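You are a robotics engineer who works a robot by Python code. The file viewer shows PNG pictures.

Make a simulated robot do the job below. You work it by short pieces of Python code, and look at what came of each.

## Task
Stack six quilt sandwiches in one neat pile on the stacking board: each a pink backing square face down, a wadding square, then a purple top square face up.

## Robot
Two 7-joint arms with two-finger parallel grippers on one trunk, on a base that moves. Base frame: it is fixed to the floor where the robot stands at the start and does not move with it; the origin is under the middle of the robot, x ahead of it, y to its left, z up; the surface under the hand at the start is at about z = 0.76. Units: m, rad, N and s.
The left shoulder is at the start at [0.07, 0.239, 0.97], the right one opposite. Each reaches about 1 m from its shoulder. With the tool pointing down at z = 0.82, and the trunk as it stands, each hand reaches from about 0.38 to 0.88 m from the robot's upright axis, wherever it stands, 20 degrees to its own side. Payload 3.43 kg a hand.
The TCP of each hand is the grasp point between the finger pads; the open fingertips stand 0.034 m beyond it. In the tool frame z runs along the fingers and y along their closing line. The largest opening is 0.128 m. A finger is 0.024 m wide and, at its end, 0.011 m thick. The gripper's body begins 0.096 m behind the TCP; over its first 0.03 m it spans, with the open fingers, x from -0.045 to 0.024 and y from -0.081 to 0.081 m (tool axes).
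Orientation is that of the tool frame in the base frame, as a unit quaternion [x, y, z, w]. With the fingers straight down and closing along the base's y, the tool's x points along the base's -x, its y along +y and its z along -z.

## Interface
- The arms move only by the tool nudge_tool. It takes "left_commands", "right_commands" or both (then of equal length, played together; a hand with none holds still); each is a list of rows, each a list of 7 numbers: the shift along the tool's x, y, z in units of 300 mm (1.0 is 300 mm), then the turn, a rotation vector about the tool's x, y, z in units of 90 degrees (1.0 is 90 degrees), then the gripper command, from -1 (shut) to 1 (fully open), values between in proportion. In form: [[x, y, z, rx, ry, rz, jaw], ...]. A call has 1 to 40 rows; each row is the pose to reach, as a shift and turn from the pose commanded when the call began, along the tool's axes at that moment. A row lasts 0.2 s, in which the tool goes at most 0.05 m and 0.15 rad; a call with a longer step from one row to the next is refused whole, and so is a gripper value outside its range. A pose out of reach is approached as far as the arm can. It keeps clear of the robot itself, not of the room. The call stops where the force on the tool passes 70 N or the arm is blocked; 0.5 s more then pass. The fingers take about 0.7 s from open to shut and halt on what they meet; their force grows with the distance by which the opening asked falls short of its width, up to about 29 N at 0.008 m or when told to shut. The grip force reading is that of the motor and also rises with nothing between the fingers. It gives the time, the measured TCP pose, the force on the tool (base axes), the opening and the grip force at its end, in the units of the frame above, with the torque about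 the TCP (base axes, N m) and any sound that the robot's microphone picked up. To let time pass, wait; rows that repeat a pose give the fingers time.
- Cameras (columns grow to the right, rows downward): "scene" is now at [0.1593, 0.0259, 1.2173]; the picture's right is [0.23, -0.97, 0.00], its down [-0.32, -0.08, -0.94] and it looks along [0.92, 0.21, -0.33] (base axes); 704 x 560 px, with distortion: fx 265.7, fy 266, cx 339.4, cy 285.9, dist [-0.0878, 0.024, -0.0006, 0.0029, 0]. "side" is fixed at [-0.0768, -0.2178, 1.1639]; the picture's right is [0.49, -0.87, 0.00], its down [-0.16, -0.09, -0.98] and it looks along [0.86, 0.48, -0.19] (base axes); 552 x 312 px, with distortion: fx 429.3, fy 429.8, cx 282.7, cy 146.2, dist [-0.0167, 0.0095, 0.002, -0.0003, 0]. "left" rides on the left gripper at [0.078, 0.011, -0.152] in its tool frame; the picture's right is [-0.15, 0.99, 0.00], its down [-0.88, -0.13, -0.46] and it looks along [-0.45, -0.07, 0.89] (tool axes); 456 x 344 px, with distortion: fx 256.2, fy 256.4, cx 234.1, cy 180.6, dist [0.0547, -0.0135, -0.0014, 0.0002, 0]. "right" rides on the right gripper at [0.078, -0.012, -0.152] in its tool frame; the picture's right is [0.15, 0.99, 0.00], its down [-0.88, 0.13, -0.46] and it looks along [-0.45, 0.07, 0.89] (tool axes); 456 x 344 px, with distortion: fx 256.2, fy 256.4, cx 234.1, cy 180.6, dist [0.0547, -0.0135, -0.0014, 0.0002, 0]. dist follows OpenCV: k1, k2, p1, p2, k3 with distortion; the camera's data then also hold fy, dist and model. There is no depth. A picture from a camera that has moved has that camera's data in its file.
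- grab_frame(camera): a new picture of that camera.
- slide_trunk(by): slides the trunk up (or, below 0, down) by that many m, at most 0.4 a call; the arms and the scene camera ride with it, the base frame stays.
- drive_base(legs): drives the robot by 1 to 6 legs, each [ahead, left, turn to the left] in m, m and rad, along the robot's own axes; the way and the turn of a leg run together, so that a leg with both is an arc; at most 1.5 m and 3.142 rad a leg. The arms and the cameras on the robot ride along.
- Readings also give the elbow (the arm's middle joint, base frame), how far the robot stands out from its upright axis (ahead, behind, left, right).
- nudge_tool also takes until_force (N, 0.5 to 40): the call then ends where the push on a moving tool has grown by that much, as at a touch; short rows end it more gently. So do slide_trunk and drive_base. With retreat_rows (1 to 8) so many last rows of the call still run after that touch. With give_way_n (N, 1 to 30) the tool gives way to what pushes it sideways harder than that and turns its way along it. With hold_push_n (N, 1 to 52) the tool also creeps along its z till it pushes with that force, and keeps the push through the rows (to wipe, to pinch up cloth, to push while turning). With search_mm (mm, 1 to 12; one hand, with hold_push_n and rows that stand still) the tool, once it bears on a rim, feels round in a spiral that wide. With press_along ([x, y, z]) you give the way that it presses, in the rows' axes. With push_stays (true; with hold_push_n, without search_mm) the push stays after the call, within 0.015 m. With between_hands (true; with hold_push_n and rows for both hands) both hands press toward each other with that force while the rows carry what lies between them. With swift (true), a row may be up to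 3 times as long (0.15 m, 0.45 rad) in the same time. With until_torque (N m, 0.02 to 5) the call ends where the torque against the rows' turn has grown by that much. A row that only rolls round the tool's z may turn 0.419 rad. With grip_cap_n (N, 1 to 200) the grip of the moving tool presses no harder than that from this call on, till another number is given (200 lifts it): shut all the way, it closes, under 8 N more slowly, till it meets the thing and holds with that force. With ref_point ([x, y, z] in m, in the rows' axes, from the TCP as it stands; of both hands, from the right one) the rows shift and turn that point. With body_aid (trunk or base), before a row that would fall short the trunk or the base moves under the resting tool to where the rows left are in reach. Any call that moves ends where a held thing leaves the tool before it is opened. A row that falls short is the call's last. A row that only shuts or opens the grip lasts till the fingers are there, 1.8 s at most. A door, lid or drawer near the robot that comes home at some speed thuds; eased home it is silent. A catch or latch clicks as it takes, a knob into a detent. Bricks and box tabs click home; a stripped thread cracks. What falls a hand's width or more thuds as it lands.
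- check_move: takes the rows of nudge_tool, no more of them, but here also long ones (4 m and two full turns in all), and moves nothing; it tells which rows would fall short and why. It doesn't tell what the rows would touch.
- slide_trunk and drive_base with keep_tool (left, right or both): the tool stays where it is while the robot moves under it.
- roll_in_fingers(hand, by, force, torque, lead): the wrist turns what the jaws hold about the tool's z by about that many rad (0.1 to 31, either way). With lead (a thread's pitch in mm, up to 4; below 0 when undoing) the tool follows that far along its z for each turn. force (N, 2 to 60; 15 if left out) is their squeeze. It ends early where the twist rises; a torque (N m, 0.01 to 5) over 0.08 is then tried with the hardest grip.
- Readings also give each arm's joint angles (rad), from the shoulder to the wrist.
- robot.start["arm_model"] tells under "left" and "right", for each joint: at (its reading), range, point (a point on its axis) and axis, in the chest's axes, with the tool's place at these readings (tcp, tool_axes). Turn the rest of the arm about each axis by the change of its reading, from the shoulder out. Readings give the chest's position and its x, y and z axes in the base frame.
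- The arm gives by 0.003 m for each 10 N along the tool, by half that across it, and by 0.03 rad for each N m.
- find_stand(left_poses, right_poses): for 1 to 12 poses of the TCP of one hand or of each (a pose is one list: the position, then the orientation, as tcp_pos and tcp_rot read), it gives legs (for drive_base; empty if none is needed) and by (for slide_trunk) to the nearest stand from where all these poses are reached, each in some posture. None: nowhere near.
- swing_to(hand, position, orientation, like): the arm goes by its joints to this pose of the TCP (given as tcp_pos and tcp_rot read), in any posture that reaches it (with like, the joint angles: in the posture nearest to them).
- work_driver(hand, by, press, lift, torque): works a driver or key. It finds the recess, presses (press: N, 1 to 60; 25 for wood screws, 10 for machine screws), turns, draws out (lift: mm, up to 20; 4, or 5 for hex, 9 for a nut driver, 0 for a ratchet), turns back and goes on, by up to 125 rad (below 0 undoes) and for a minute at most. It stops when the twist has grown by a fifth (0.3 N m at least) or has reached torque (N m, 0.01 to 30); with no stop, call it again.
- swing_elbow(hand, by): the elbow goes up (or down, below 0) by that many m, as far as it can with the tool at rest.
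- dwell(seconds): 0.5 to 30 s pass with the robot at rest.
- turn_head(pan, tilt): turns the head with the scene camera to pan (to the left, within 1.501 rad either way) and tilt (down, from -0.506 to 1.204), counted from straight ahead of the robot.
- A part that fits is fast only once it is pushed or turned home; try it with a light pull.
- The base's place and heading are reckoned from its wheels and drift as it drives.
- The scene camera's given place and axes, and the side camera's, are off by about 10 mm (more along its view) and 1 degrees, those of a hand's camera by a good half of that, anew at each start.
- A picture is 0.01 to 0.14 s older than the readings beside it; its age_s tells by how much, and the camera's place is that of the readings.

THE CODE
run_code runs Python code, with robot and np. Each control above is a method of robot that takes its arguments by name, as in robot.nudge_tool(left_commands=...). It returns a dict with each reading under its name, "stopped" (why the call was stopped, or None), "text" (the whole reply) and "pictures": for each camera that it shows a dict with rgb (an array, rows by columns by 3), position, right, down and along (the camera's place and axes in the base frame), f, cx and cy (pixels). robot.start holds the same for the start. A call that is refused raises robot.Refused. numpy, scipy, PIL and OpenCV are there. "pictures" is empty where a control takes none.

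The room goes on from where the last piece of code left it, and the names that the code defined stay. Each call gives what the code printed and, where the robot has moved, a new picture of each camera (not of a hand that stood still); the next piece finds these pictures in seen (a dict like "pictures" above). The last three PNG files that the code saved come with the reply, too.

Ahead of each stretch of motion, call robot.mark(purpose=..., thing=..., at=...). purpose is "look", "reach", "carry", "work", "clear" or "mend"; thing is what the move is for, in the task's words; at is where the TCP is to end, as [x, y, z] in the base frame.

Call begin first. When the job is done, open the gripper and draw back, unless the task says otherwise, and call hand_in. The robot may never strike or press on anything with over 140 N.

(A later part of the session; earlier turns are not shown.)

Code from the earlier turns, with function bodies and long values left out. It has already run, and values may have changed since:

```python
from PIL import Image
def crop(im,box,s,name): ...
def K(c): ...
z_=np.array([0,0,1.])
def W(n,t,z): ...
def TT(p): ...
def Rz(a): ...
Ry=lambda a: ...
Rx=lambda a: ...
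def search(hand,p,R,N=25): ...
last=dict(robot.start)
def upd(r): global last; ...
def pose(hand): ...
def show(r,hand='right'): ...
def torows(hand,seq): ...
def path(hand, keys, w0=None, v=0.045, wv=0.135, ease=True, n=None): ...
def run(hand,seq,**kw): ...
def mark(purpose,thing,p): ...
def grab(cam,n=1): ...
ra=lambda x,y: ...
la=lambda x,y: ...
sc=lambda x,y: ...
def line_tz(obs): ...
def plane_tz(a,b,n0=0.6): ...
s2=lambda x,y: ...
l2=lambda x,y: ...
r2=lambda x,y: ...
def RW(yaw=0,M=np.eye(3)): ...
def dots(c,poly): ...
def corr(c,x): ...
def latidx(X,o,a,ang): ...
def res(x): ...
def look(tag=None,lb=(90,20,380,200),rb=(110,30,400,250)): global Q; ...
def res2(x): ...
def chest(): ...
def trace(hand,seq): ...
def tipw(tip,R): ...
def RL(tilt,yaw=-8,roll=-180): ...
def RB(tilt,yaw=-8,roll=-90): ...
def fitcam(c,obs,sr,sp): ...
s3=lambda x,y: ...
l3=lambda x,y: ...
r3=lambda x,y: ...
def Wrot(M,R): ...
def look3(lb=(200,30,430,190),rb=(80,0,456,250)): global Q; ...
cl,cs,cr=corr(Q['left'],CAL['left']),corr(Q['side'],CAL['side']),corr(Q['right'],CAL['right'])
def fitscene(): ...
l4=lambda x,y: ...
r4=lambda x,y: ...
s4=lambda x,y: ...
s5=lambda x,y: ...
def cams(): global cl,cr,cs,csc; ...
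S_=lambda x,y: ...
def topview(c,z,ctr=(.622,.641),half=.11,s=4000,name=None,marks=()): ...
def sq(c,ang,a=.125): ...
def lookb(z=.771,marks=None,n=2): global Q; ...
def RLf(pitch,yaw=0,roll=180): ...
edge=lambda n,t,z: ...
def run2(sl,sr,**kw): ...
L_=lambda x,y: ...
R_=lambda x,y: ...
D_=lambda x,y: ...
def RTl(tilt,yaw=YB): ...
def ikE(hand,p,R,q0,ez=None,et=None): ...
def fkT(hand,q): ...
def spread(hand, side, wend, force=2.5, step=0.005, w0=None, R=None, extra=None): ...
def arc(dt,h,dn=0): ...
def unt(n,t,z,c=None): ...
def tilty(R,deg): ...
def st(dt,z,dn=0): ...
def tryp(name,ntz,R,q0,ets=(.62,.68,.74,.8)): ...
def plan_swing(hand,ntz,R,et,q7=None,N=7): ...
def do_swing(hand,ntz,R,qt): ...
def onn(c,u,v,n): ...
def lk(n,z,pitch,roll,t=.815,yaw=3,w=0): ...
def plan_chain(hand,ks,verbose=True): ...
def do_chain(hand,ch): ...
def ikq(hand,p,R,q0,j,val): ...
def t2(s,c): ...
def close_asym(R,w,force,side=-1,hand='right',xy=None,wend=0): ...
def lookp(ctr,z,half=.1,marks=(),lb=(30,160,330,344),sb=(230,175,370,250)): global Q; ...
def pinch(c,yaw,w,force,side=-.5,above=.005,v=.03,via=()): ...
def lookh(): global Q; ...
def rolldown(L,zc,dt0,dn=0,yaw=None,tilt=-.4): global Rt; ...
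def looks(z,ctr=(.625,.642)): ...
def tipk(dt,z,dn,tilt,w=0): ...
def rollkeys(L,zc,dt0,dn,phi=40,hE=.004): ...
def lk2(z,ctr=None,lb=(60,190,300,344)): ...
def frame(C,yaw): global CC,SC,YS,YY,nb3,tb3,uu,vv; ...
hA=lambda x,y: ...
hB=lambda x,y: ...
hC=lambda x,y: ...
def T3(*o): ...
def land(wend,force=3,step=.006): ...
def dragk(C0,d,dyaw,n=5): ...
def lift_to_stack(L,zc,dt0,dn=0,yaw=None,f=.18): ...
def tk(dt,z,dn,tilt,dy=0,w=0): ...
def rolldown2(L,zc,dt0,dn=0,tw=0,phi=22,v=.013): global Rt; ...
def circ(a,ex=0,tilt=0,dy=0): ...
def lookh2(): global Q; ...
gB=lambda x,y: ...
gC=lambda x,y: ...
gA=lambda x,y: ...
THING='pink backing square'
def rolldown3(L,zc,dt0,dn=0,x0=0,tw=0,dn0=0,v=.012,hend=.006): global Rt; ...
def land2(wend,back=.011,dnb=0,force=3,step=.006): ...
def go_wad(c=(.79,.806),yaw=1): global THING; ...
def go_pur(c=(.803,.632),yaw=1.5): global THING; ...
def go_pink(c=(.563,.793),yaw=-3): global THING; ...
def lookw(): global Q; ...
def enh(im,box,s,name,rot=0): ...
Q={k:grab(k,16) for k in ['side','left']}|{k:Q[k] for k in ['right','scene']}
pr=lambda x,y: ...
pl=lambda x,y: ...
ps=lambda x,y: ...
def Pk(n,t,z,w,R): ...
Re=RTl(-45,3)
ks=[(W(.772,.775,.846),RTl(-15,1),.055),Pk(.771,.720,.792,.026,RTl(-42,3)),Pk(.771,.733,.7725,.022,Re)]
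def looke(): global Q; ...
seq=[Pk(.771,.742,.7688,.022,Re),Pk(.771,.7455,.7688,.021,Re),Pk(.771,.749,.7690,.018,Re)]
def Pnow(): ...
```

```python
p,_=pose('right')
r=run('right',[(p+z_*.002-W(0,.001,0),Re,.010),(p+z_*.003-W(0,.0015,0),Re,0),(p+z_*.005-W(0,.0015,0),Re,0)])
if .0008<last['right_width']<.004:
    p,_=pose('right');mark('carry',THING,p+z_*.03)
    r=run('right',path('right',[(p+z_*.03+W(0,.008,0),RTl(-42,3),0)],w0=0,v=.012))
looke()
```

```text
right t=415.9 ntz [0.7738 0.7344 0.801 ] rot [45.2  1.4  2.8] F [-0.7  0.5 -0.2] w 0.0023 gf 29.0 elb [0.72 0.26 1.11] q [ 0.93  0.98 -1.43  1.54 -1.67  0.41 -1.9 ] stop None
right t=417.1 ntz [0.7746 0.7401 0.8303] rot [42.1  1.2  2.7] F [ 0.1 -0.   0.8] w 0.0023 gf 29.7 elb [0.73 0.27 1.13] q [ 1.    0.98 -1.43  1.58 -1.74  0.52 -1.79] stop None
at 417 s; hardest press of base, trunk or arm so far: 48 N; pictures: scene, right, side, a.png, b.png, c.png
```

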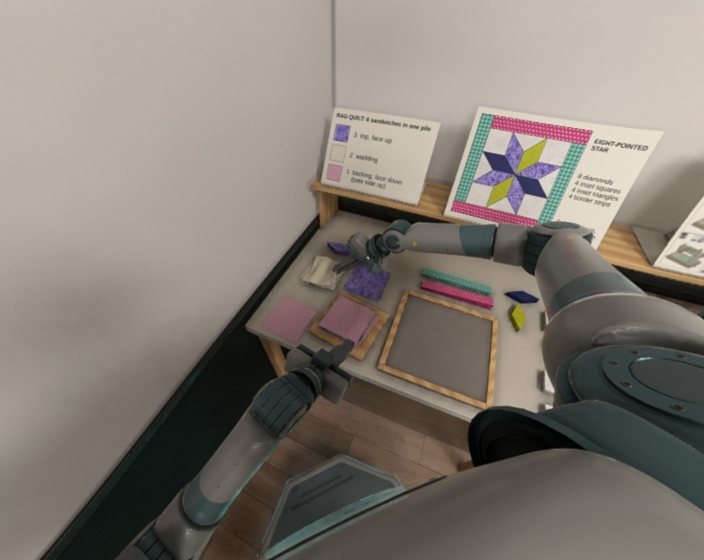

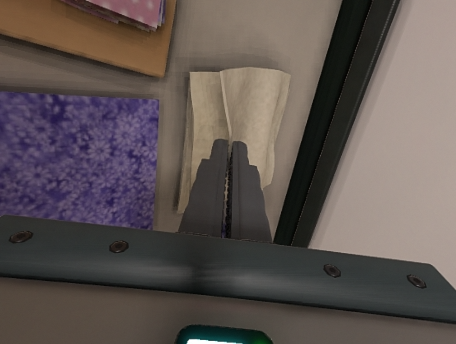

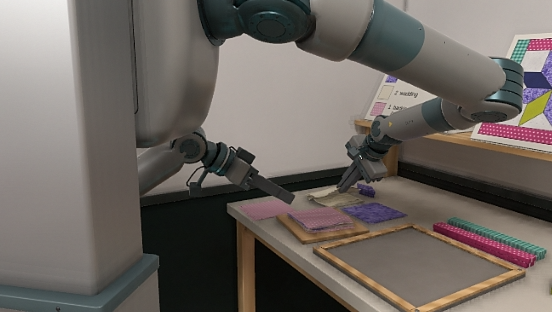

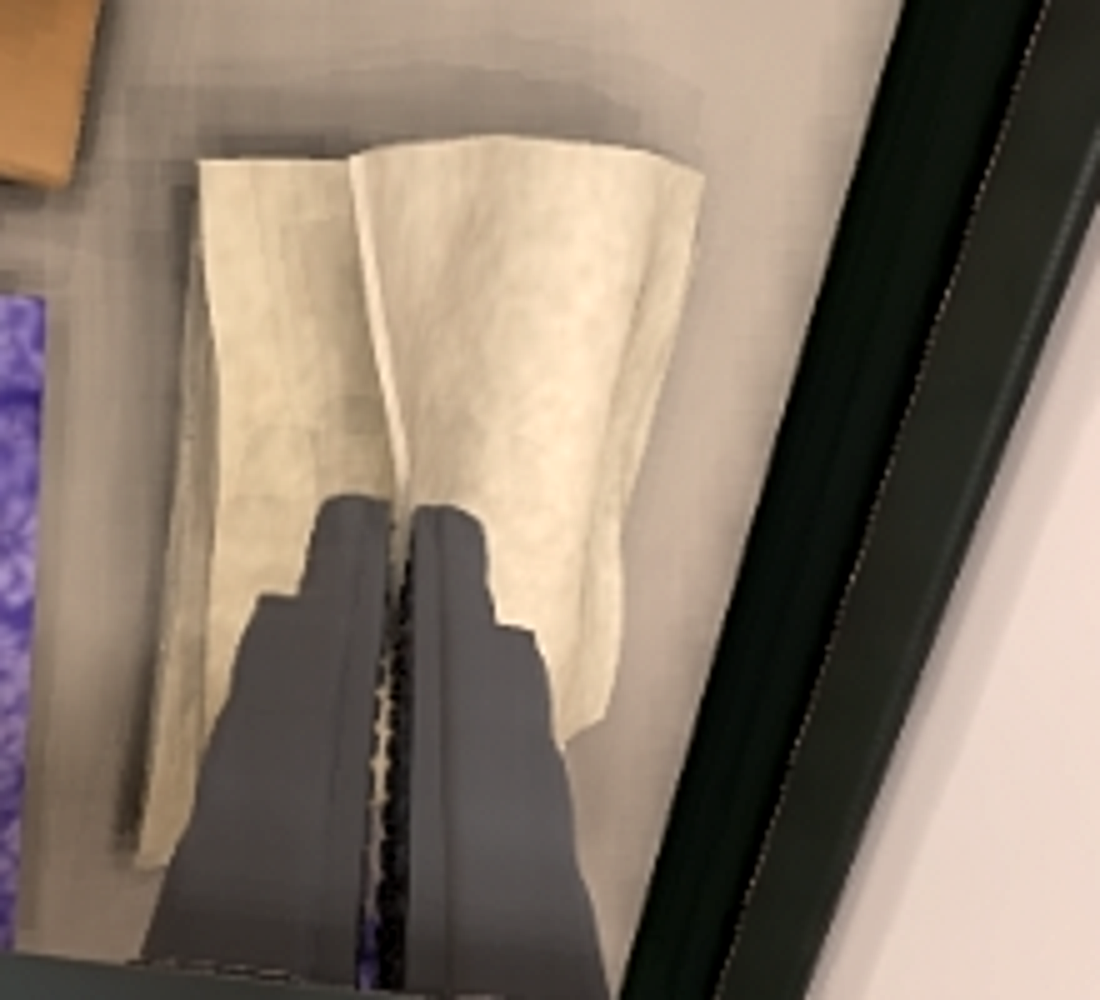

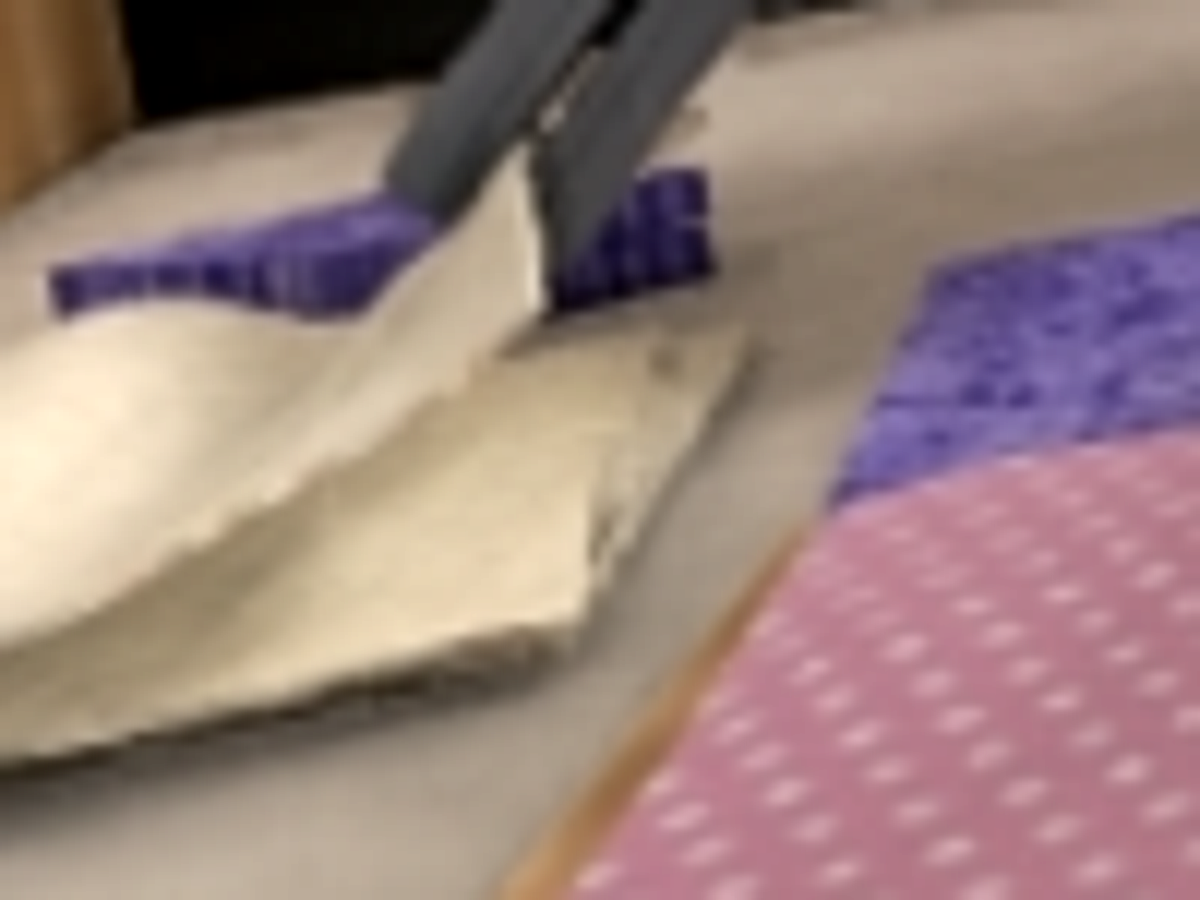

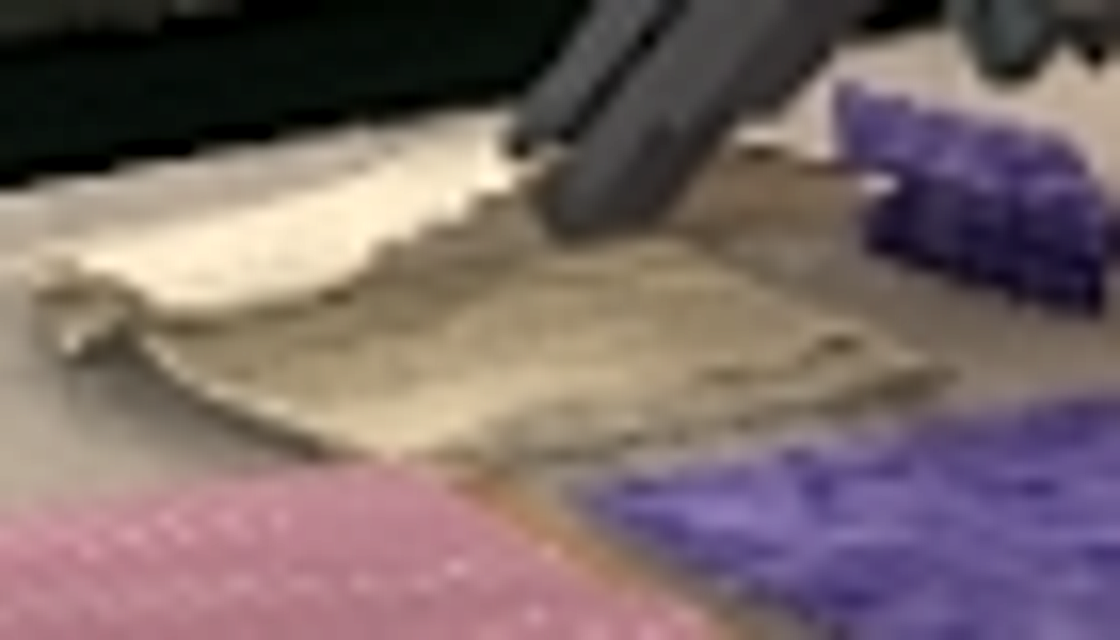

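```python
def tipT(n,t,z,tilt,yaw,w=0):
    R=RTl(tilt,yaw);return (tipw((n,t,z),R),R,w)
frame((.6255,.651),-5.8);L=.113;dn=.003;dt0=.0615;zs=.7850
e=CC+vv*(dt0-.004)+uu*dn
ks=[tipT(.775,.783,.845,-35,3),tipT(.775,.808,.885,-24,3),tipT(.765,.808,.913,-17,2),tipT(.69,.755,.922,-14,-2),tipT(e[0],e[1],.915,-12,YY+1)]
seq=path('right',ks,w0=0,v=.025);c=robot.check_move(right_commands=torows('right',seq))['text'];print(len(seq),c[:200])
if 'every row' in c:
    mark('carry',THING,st(dt0-L-.024,zs+.032,dn));r=run('right',seq)
    Q={k:grab(k,3) for k in ['right','left','side']};cams()
    crop(Q['right']['rgb'],(90,20,360,230),4,'a.png')
    Image.fromarray(Q['left']['rgb']).rotate(180).crop((20,90,300,344)).resize((1120,1016),Image.LANCZOS).save('b.png');crop(Q['side']['rgb'],(260,135,380,250),8,'c.png')
```

```text
13 every row is in reach
right t=420.1 ntz [0.6295 0.7028 0.9493] rot [11.8 -0.8 -4.7] F [-0.  -0.4 -0.2] w 0.0023 gf 29.3 elb [0.75 0.34 1.21] q [ 1.4   0.87 -1.57  2.04 -1.85  1.33 -0.99] stop None
at 421 s; hardest press of base, trunk or arm so far: 48 N; pictures: scene, right, side, a.png, b.png, c.png
```

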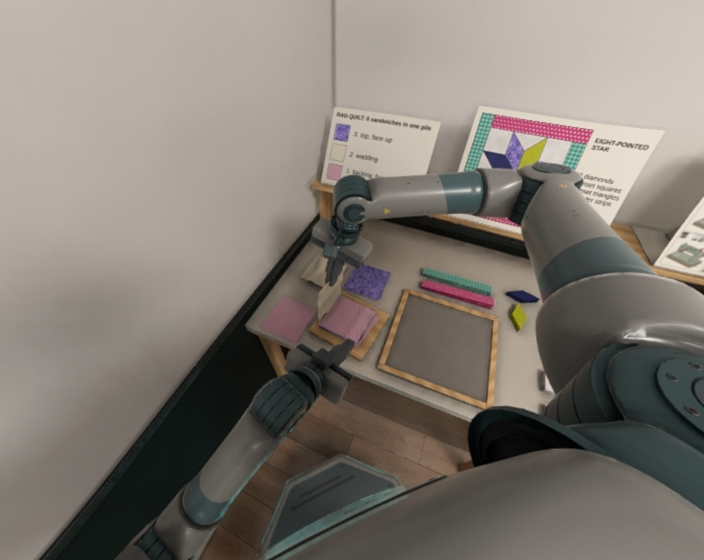

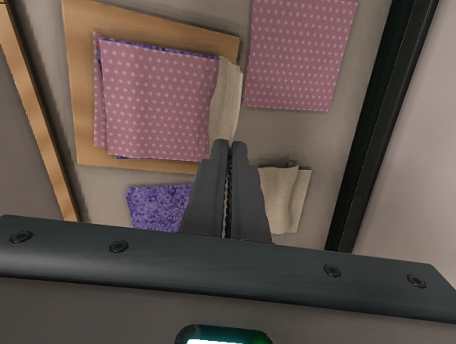

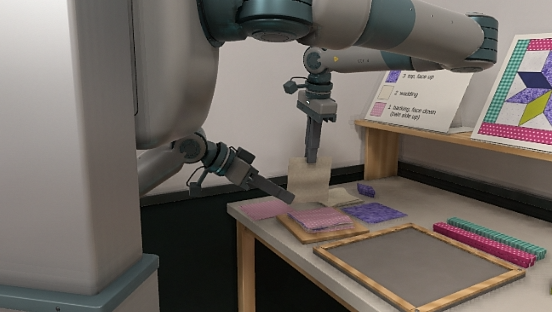

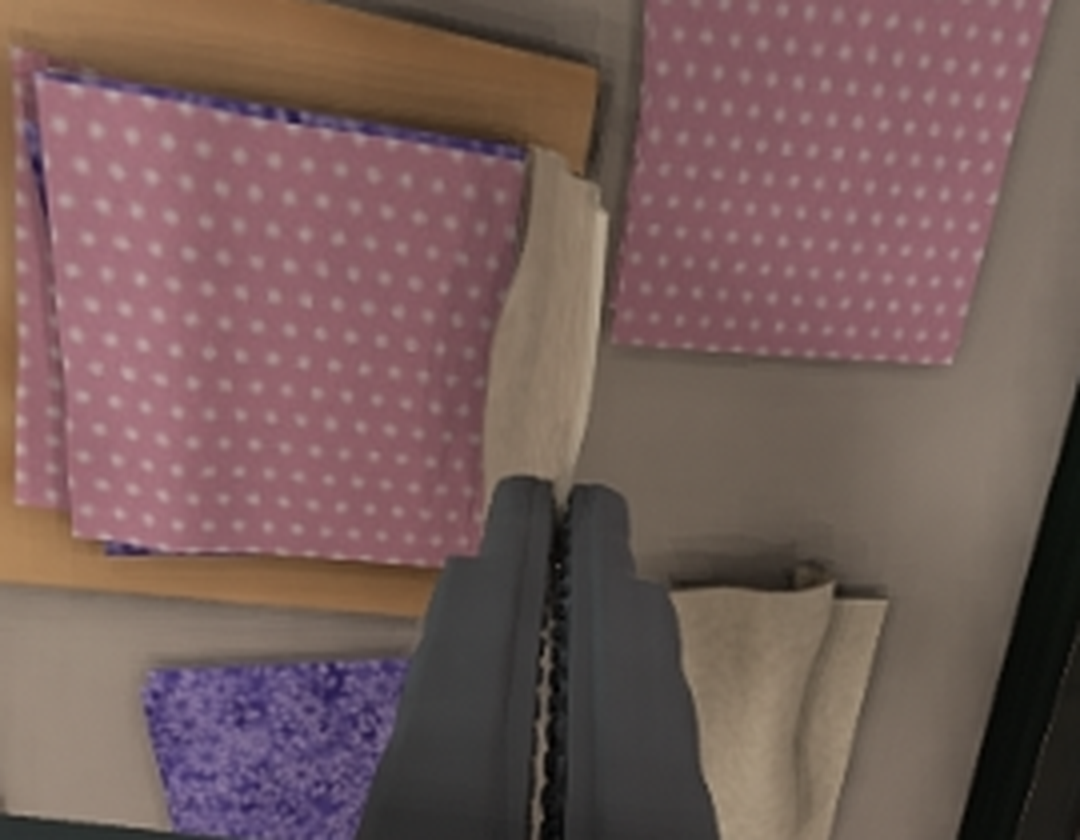

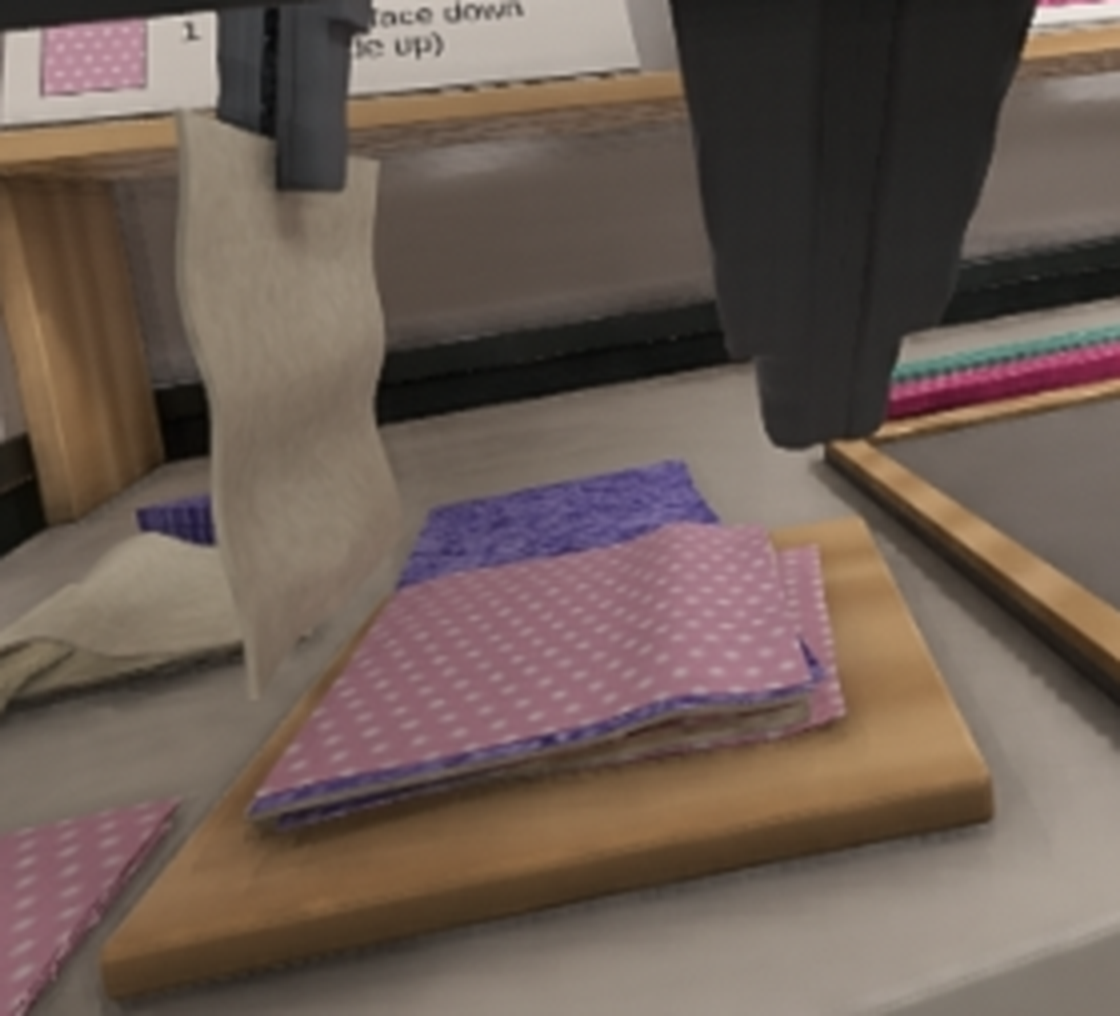

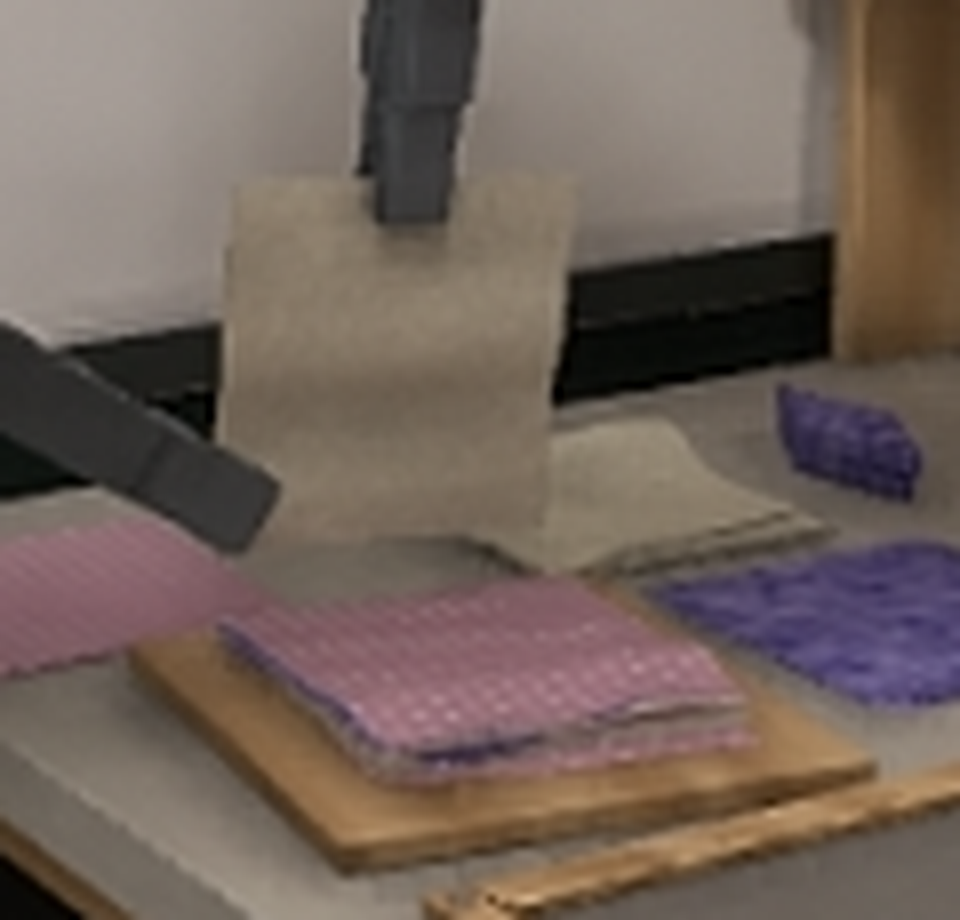

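```python
hB2=lambda x,y:(cl,455-(20+x/4-.5),343-(90+y/4-.5));hC2=lambda x,y:(cs,260+x/8-.5,135+y/8-.5)
T3(hA(530,148),hB2(255,698));T3(hB2(402,530),hC2(545,530));print('top corners');T3(hB2(180,110),hC2(237,182));T3(hB2(378,160),hC2(580,172))
print('pink');T3(hA(37,78),hB2(812,680));T3(hB2(252,803),hC2(220,622));T3(hB2(398,590),hC2(560,578));T3(hA(74,535),hB2(770,526))
print(sq(CC,YY,.123));p,R=pose('right');print(TT(p+.034*R[:,2]))
```

```text
[0.5678 0.7171 0.806 ] [0.0025, 0.0025]
[0.688  0.7042 0.8014] [0.0037, 0.0037]
top corners
[0.5724 0.7081 0.9325] [0.0002, 0.0002]
[0.693  0.6918 0.9257] [0.0017, 0.0017]
pink
[0.5595 0.5979 0.7826] [0.0026, 0.0026]
[0.5689 0.7191 0.7828] [0.0001, 0.0001]
[0.6994 0.7114 0.7791] [0.0028, 0.0028]
[0.6792 0.5861 0.7823] [0.0019, 0.0019]
[[0.6929 0.706 ]
 [0.6805 0.5836]
 [0.5581 0.596 ]
 [0.5705 0.7184]]
[0.6303 0.7097 0.916 ]
at 421 s; hardest press of base, trunk or arm so far: 48 N; pictures: none, as the robot has not moved
```

```python
def drape(L,zl,dt0,dn,yaw,hend=.015,x0=.002,v=.014):
    k=L/.111
    kk=[(x0,.113*k,-12),(x0+.002,.108*k,-13),(.025*k,.102*k,-18),(.052*k,.086*k,-26),(.078*k,.063*k,-35),(.098*k,.037*k,-42),(L-.001,hend,-45)]
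    ks=[]
    for x,h,ti in kk:
        q=CC+vv*(dt0-x)+uu*dn;ks.append(tipT(q[0],q[1],zl+h,ti,yaw))
    seq=path('right',ks,w0=0,v=v,wv=.1);c=robot.check_move(right_commands=torows('right',seq))['text'];assert 'every row' in c,c[:400]
    return run('right',seq)
r=drape(.111,.7825,.0615,.0005,YY+1,x0=.001);lk2(.785)
```

```text
right t=424.2 ntz [0.6214 0.5781 0.8221] rot [44.9 -2.1 -4.5] F [ 0.2 -0.3 -0.5] w 0.0023 gf 28.8 elb [0.68 0.12 1.13] q [ 0.44  1.27 -1.2   2.23 -2.86  0.55 -0.76] stop None
at 424 s; hardest press of base, trunk or arm so far: 48 N; pictures: scene, right, side, a.png, b.png, c.png
```

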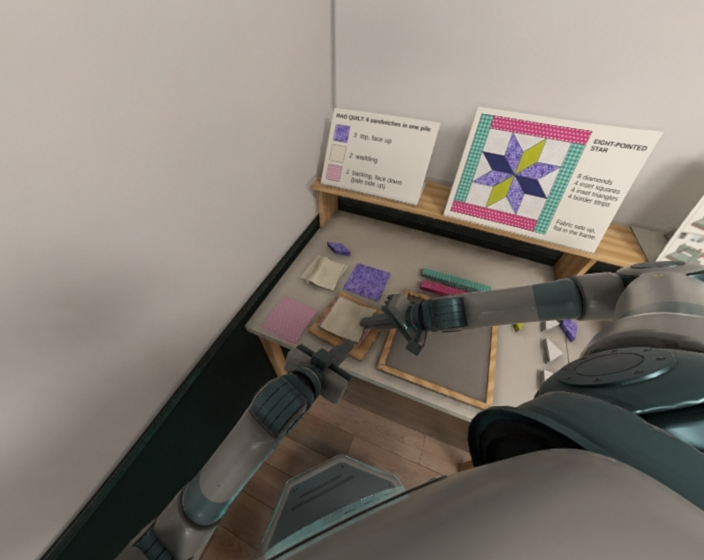

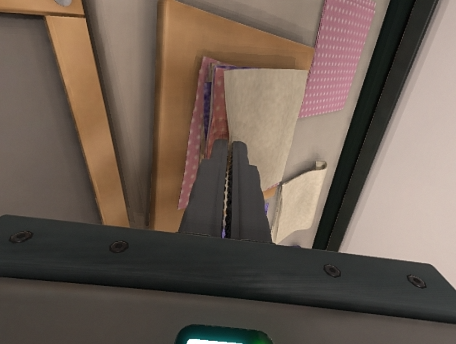

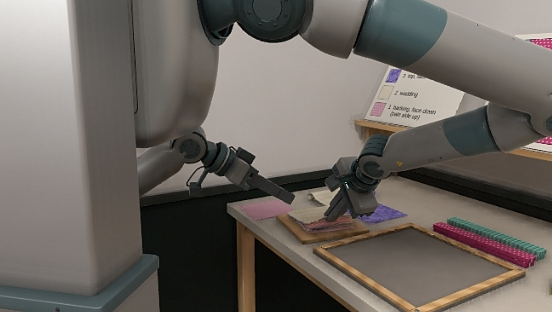

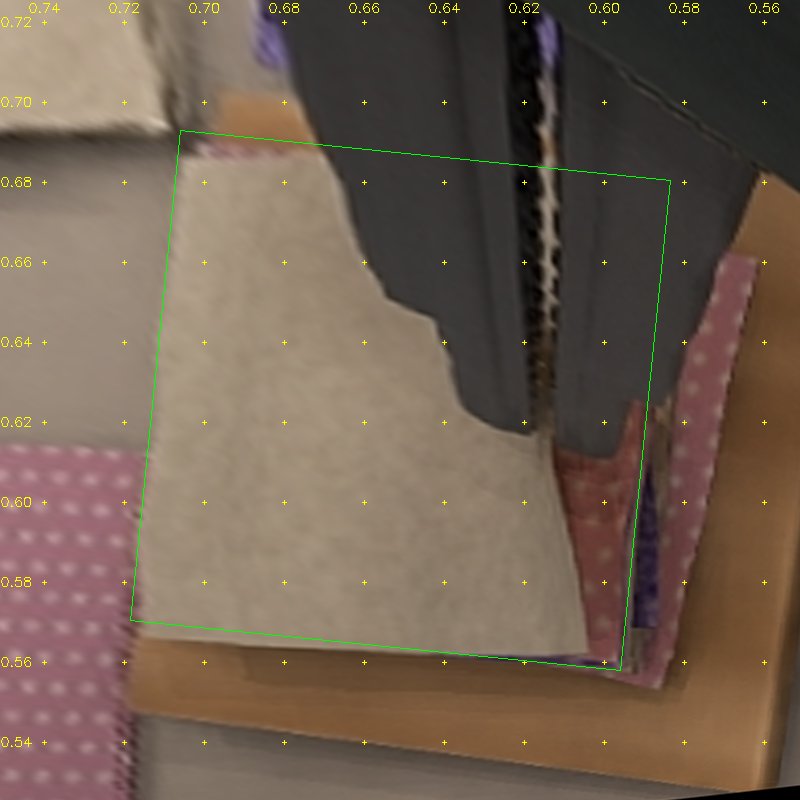

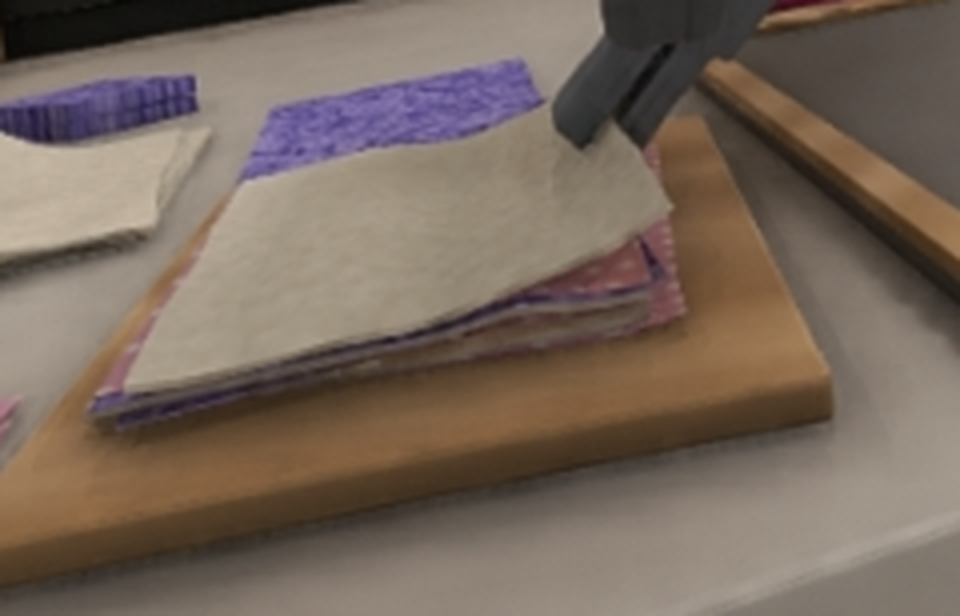

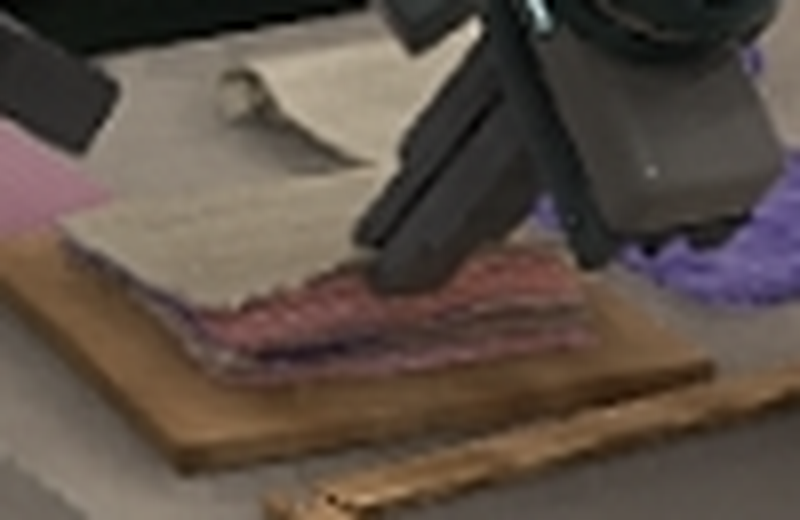

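```python
p,R=pose('right');y=R[:,1];tt=W(*vv)
mark('clear',THING,p-tt*.02+z_*.02)
seq=[(p+y*.003-z_*.001,R,.009),(p+y*.006-tt*.003-z_*.001,R,.015),(p+y*.007-tt*.011-z_*.001,R,.018),(p+y*.007-tt*.019+z_*.001,R,.02),(p+y*.007-tt*.021+z_*.010,RTl(-41,YY+1),.024),(p+y*.007-tt*.015+z_*.022+W(.008,0,0),RTl(-35,YY+1),.03)]
r=run('right',seq);lk2(.785)
```

```text
right t=426.1 ntz [0.6272 0.5684 0.8489] rot [34.9 -1.3 -4.9] F [ 0.   0.1 -0.5] w 0.0303 gf 0.0 elb [0.69 0.12 1.15] q [ 0.53  1.29 -1.14  2.29 -2.48  0.78 -1.  ] stop None
at 426 s; hardest press of base, trunk or arm so far: 48 N; pictures: scene, right, side, a.png, b.png, c.png
```

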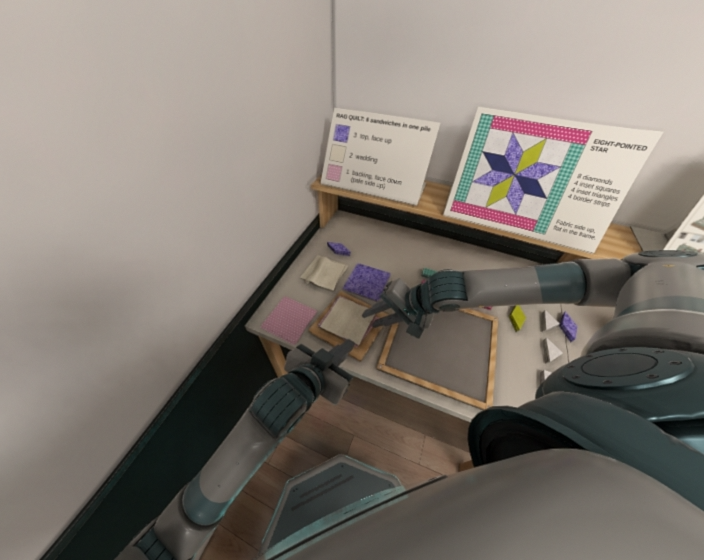

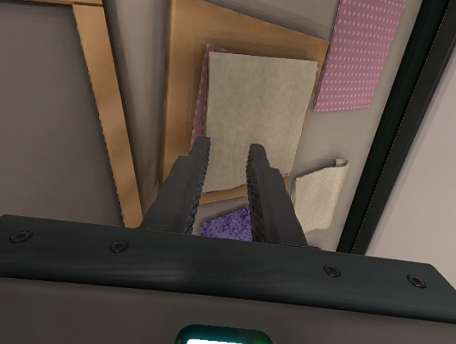

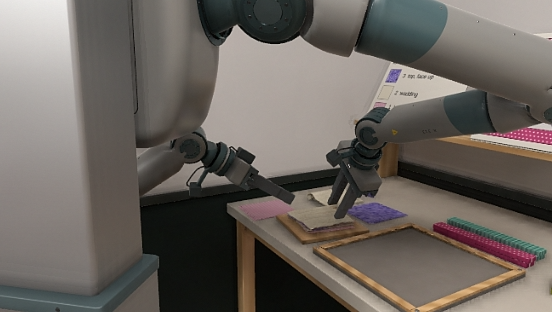

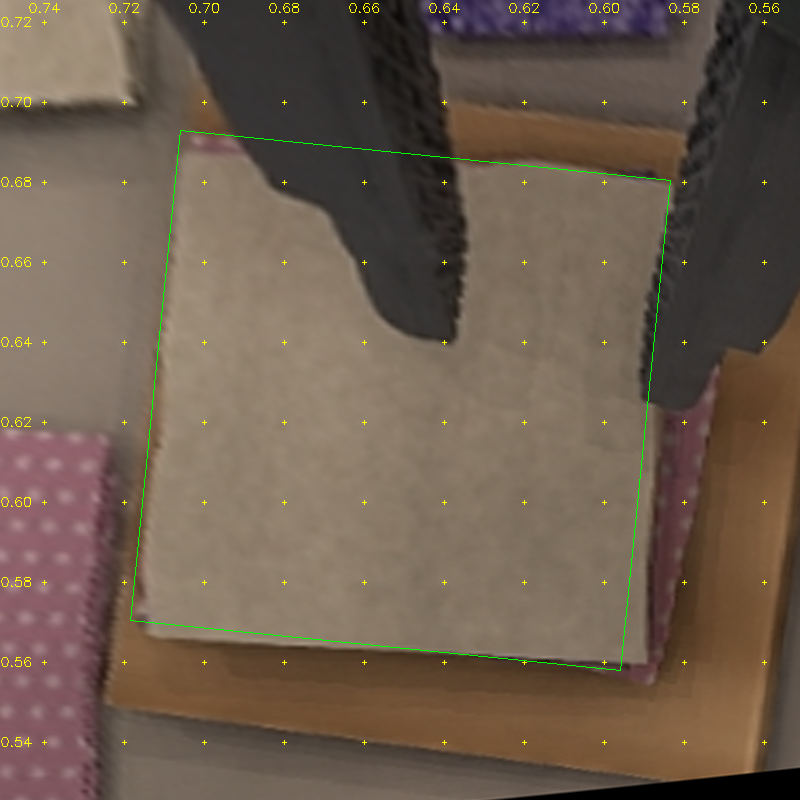

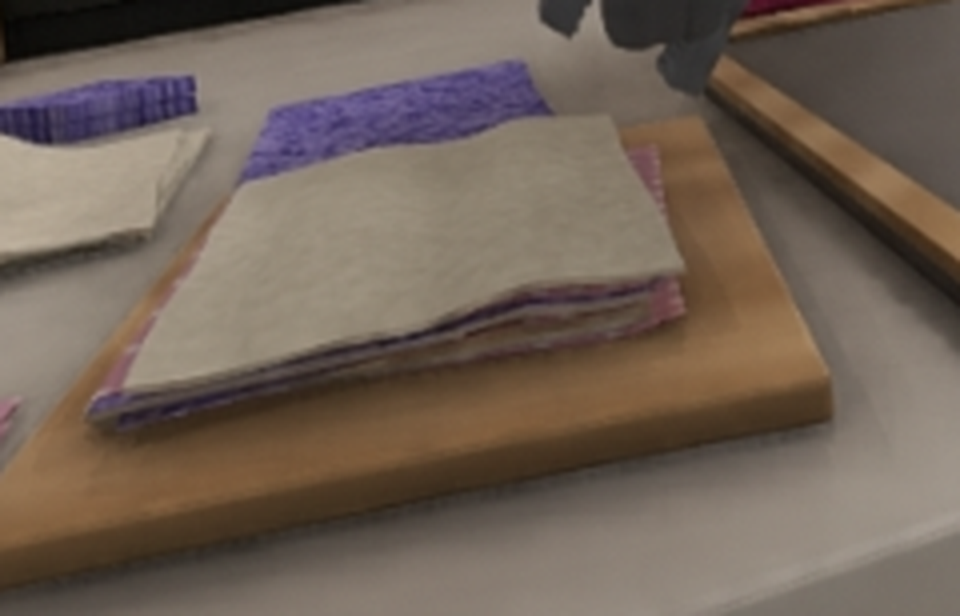

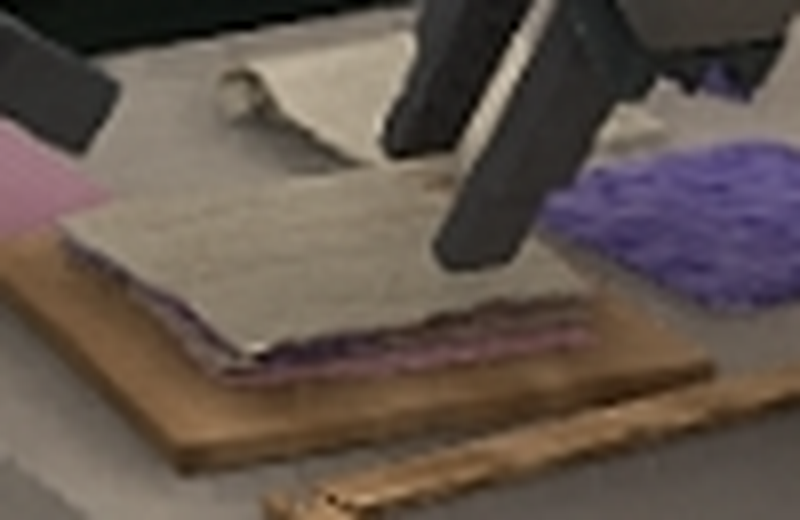

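```python
THING='purple top square';mark('reach',THING,W(.806,.633,.797))
r=run('right',path('right',[(W(.70,.595,.858),RTl(-16,-2),.04),(W(.806,.632,.842),RW(1.5),.042)],v=.035,wv=.12));lookp((.80,.655),.764,lb=(0,170,300,344))
```

```text
right t=428.4 ntz [0.8083 0.6316 0.8435] rot [0.3 0.1 1.7] F [-0.3  0.5 -0.1] w 0.0413 gf 0.1 elb [0.73 0.3  1.12] q [ 1.03  0.9  -1.21  1.51 -1.89  1.47 -1.73] stop None
at 428 s; hardest press of base, trunk or arm so far: 48 N; pictures: scene, right, side, a.png, b.png, c.png
```

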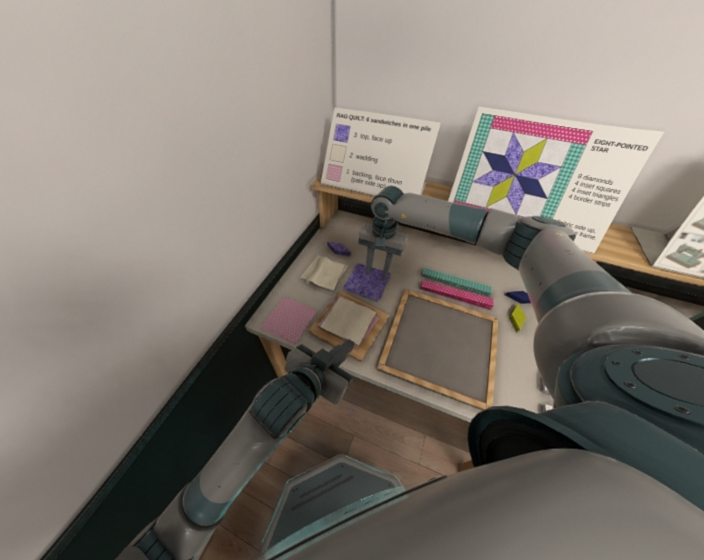

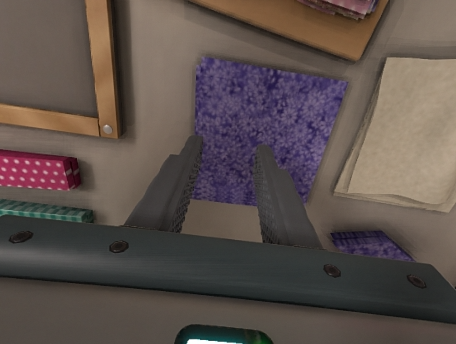

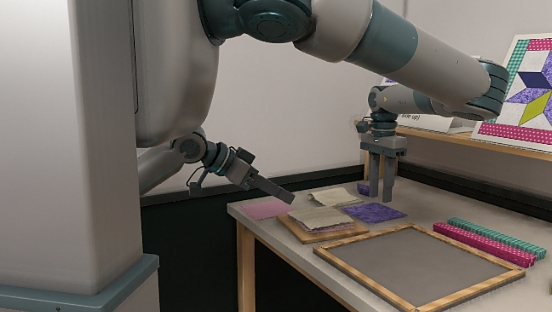

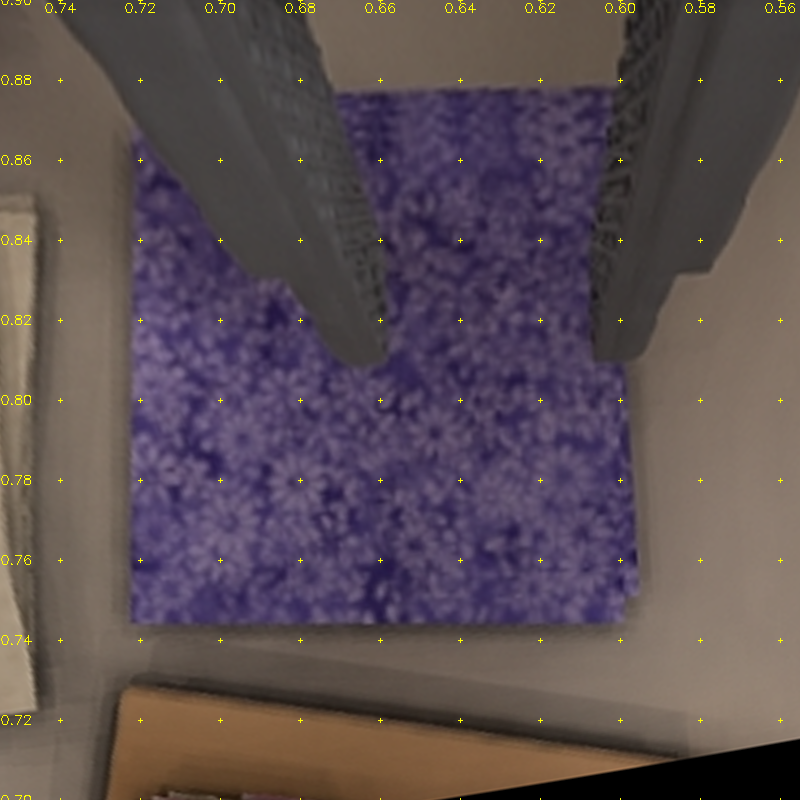

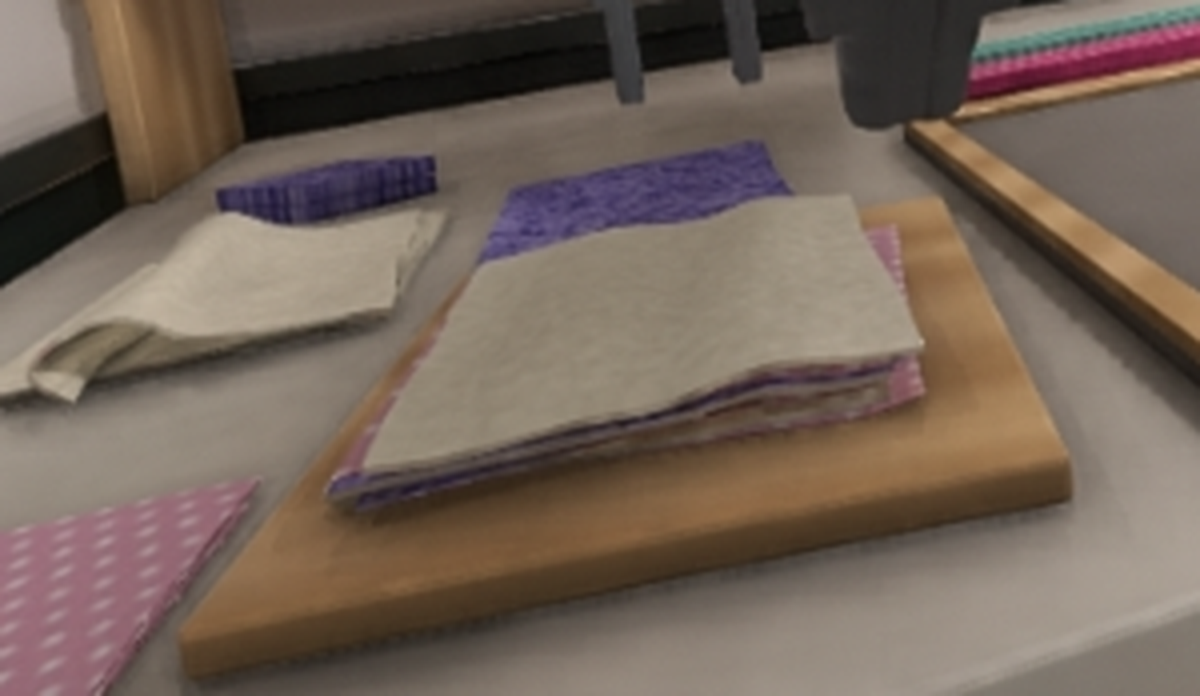

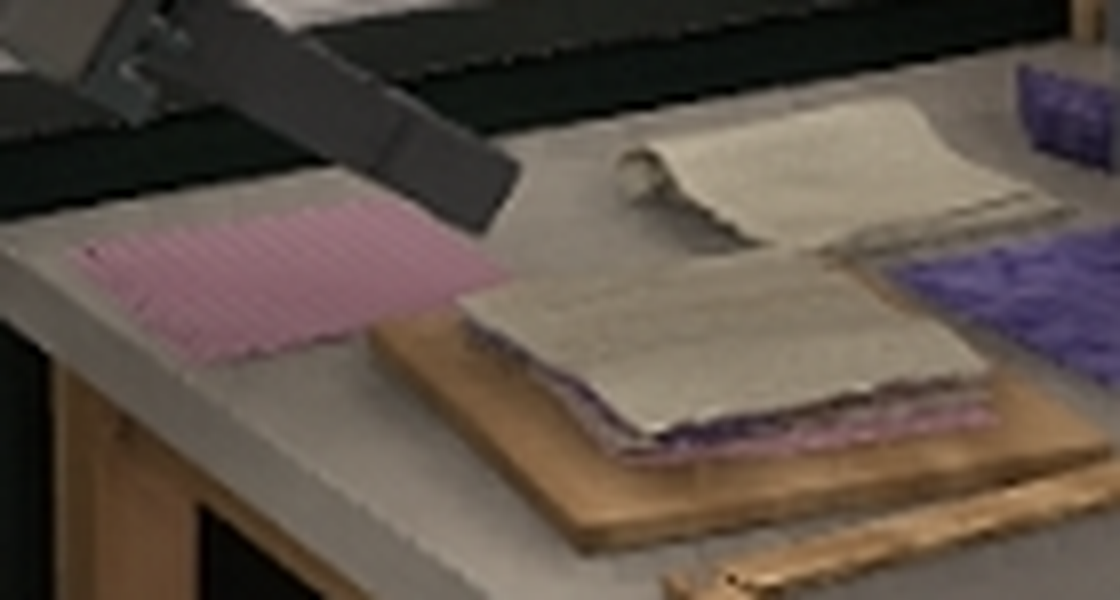

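```python
r=pinch((.806,.634,.7978),0,.042,2.3,side=-.5)
lookp((.80,.655),.764,lb=(60,170,300,300))
```

```text
right t=429.6 ntz [0.805  0.6326 0.8018] rot [ 0.1  0.1 -0.4] F [-0.   0.6 -0.7] w 0.0413 gf 0.1 elb [0.72 0.31 1.11] q [ 0.98  0.87 -1.23  1.45 -1.92  1.41 -1.72] stop None
right t=430.7 ntz [0.805  0.6346 0.7972] rot [-0.2 -0.2  0.1] F [ 0.7 -0.2  1.6] w 0.0413 gf 0.0 elb [0.72 0.31 1.11] q [ 0.98  0.86 -1.23  1.44 -1.93  1.4  -1.72] stop stopped in row 1 (right hand): the force on the tool changed by as much as was asked; the commanded pose now lies on the row's line, as far along as the tool got
right t=432.9 ntz [0.8063 0.6432 0.7989] rot [-0.2 -0.3 -0. ] F [ 0.1 -0.1  2. ] w 0.002 gf 27.3 elb [0.72 0.32 1.11] q [ 0.99  0.84 -1.23  1.42 -1.93  1.4  -1.72] stop None
at 433 s; hardest press of base, trunk or arm so far: 48 N; pictures: scene, right, side, a.png, b.png, c.png
```

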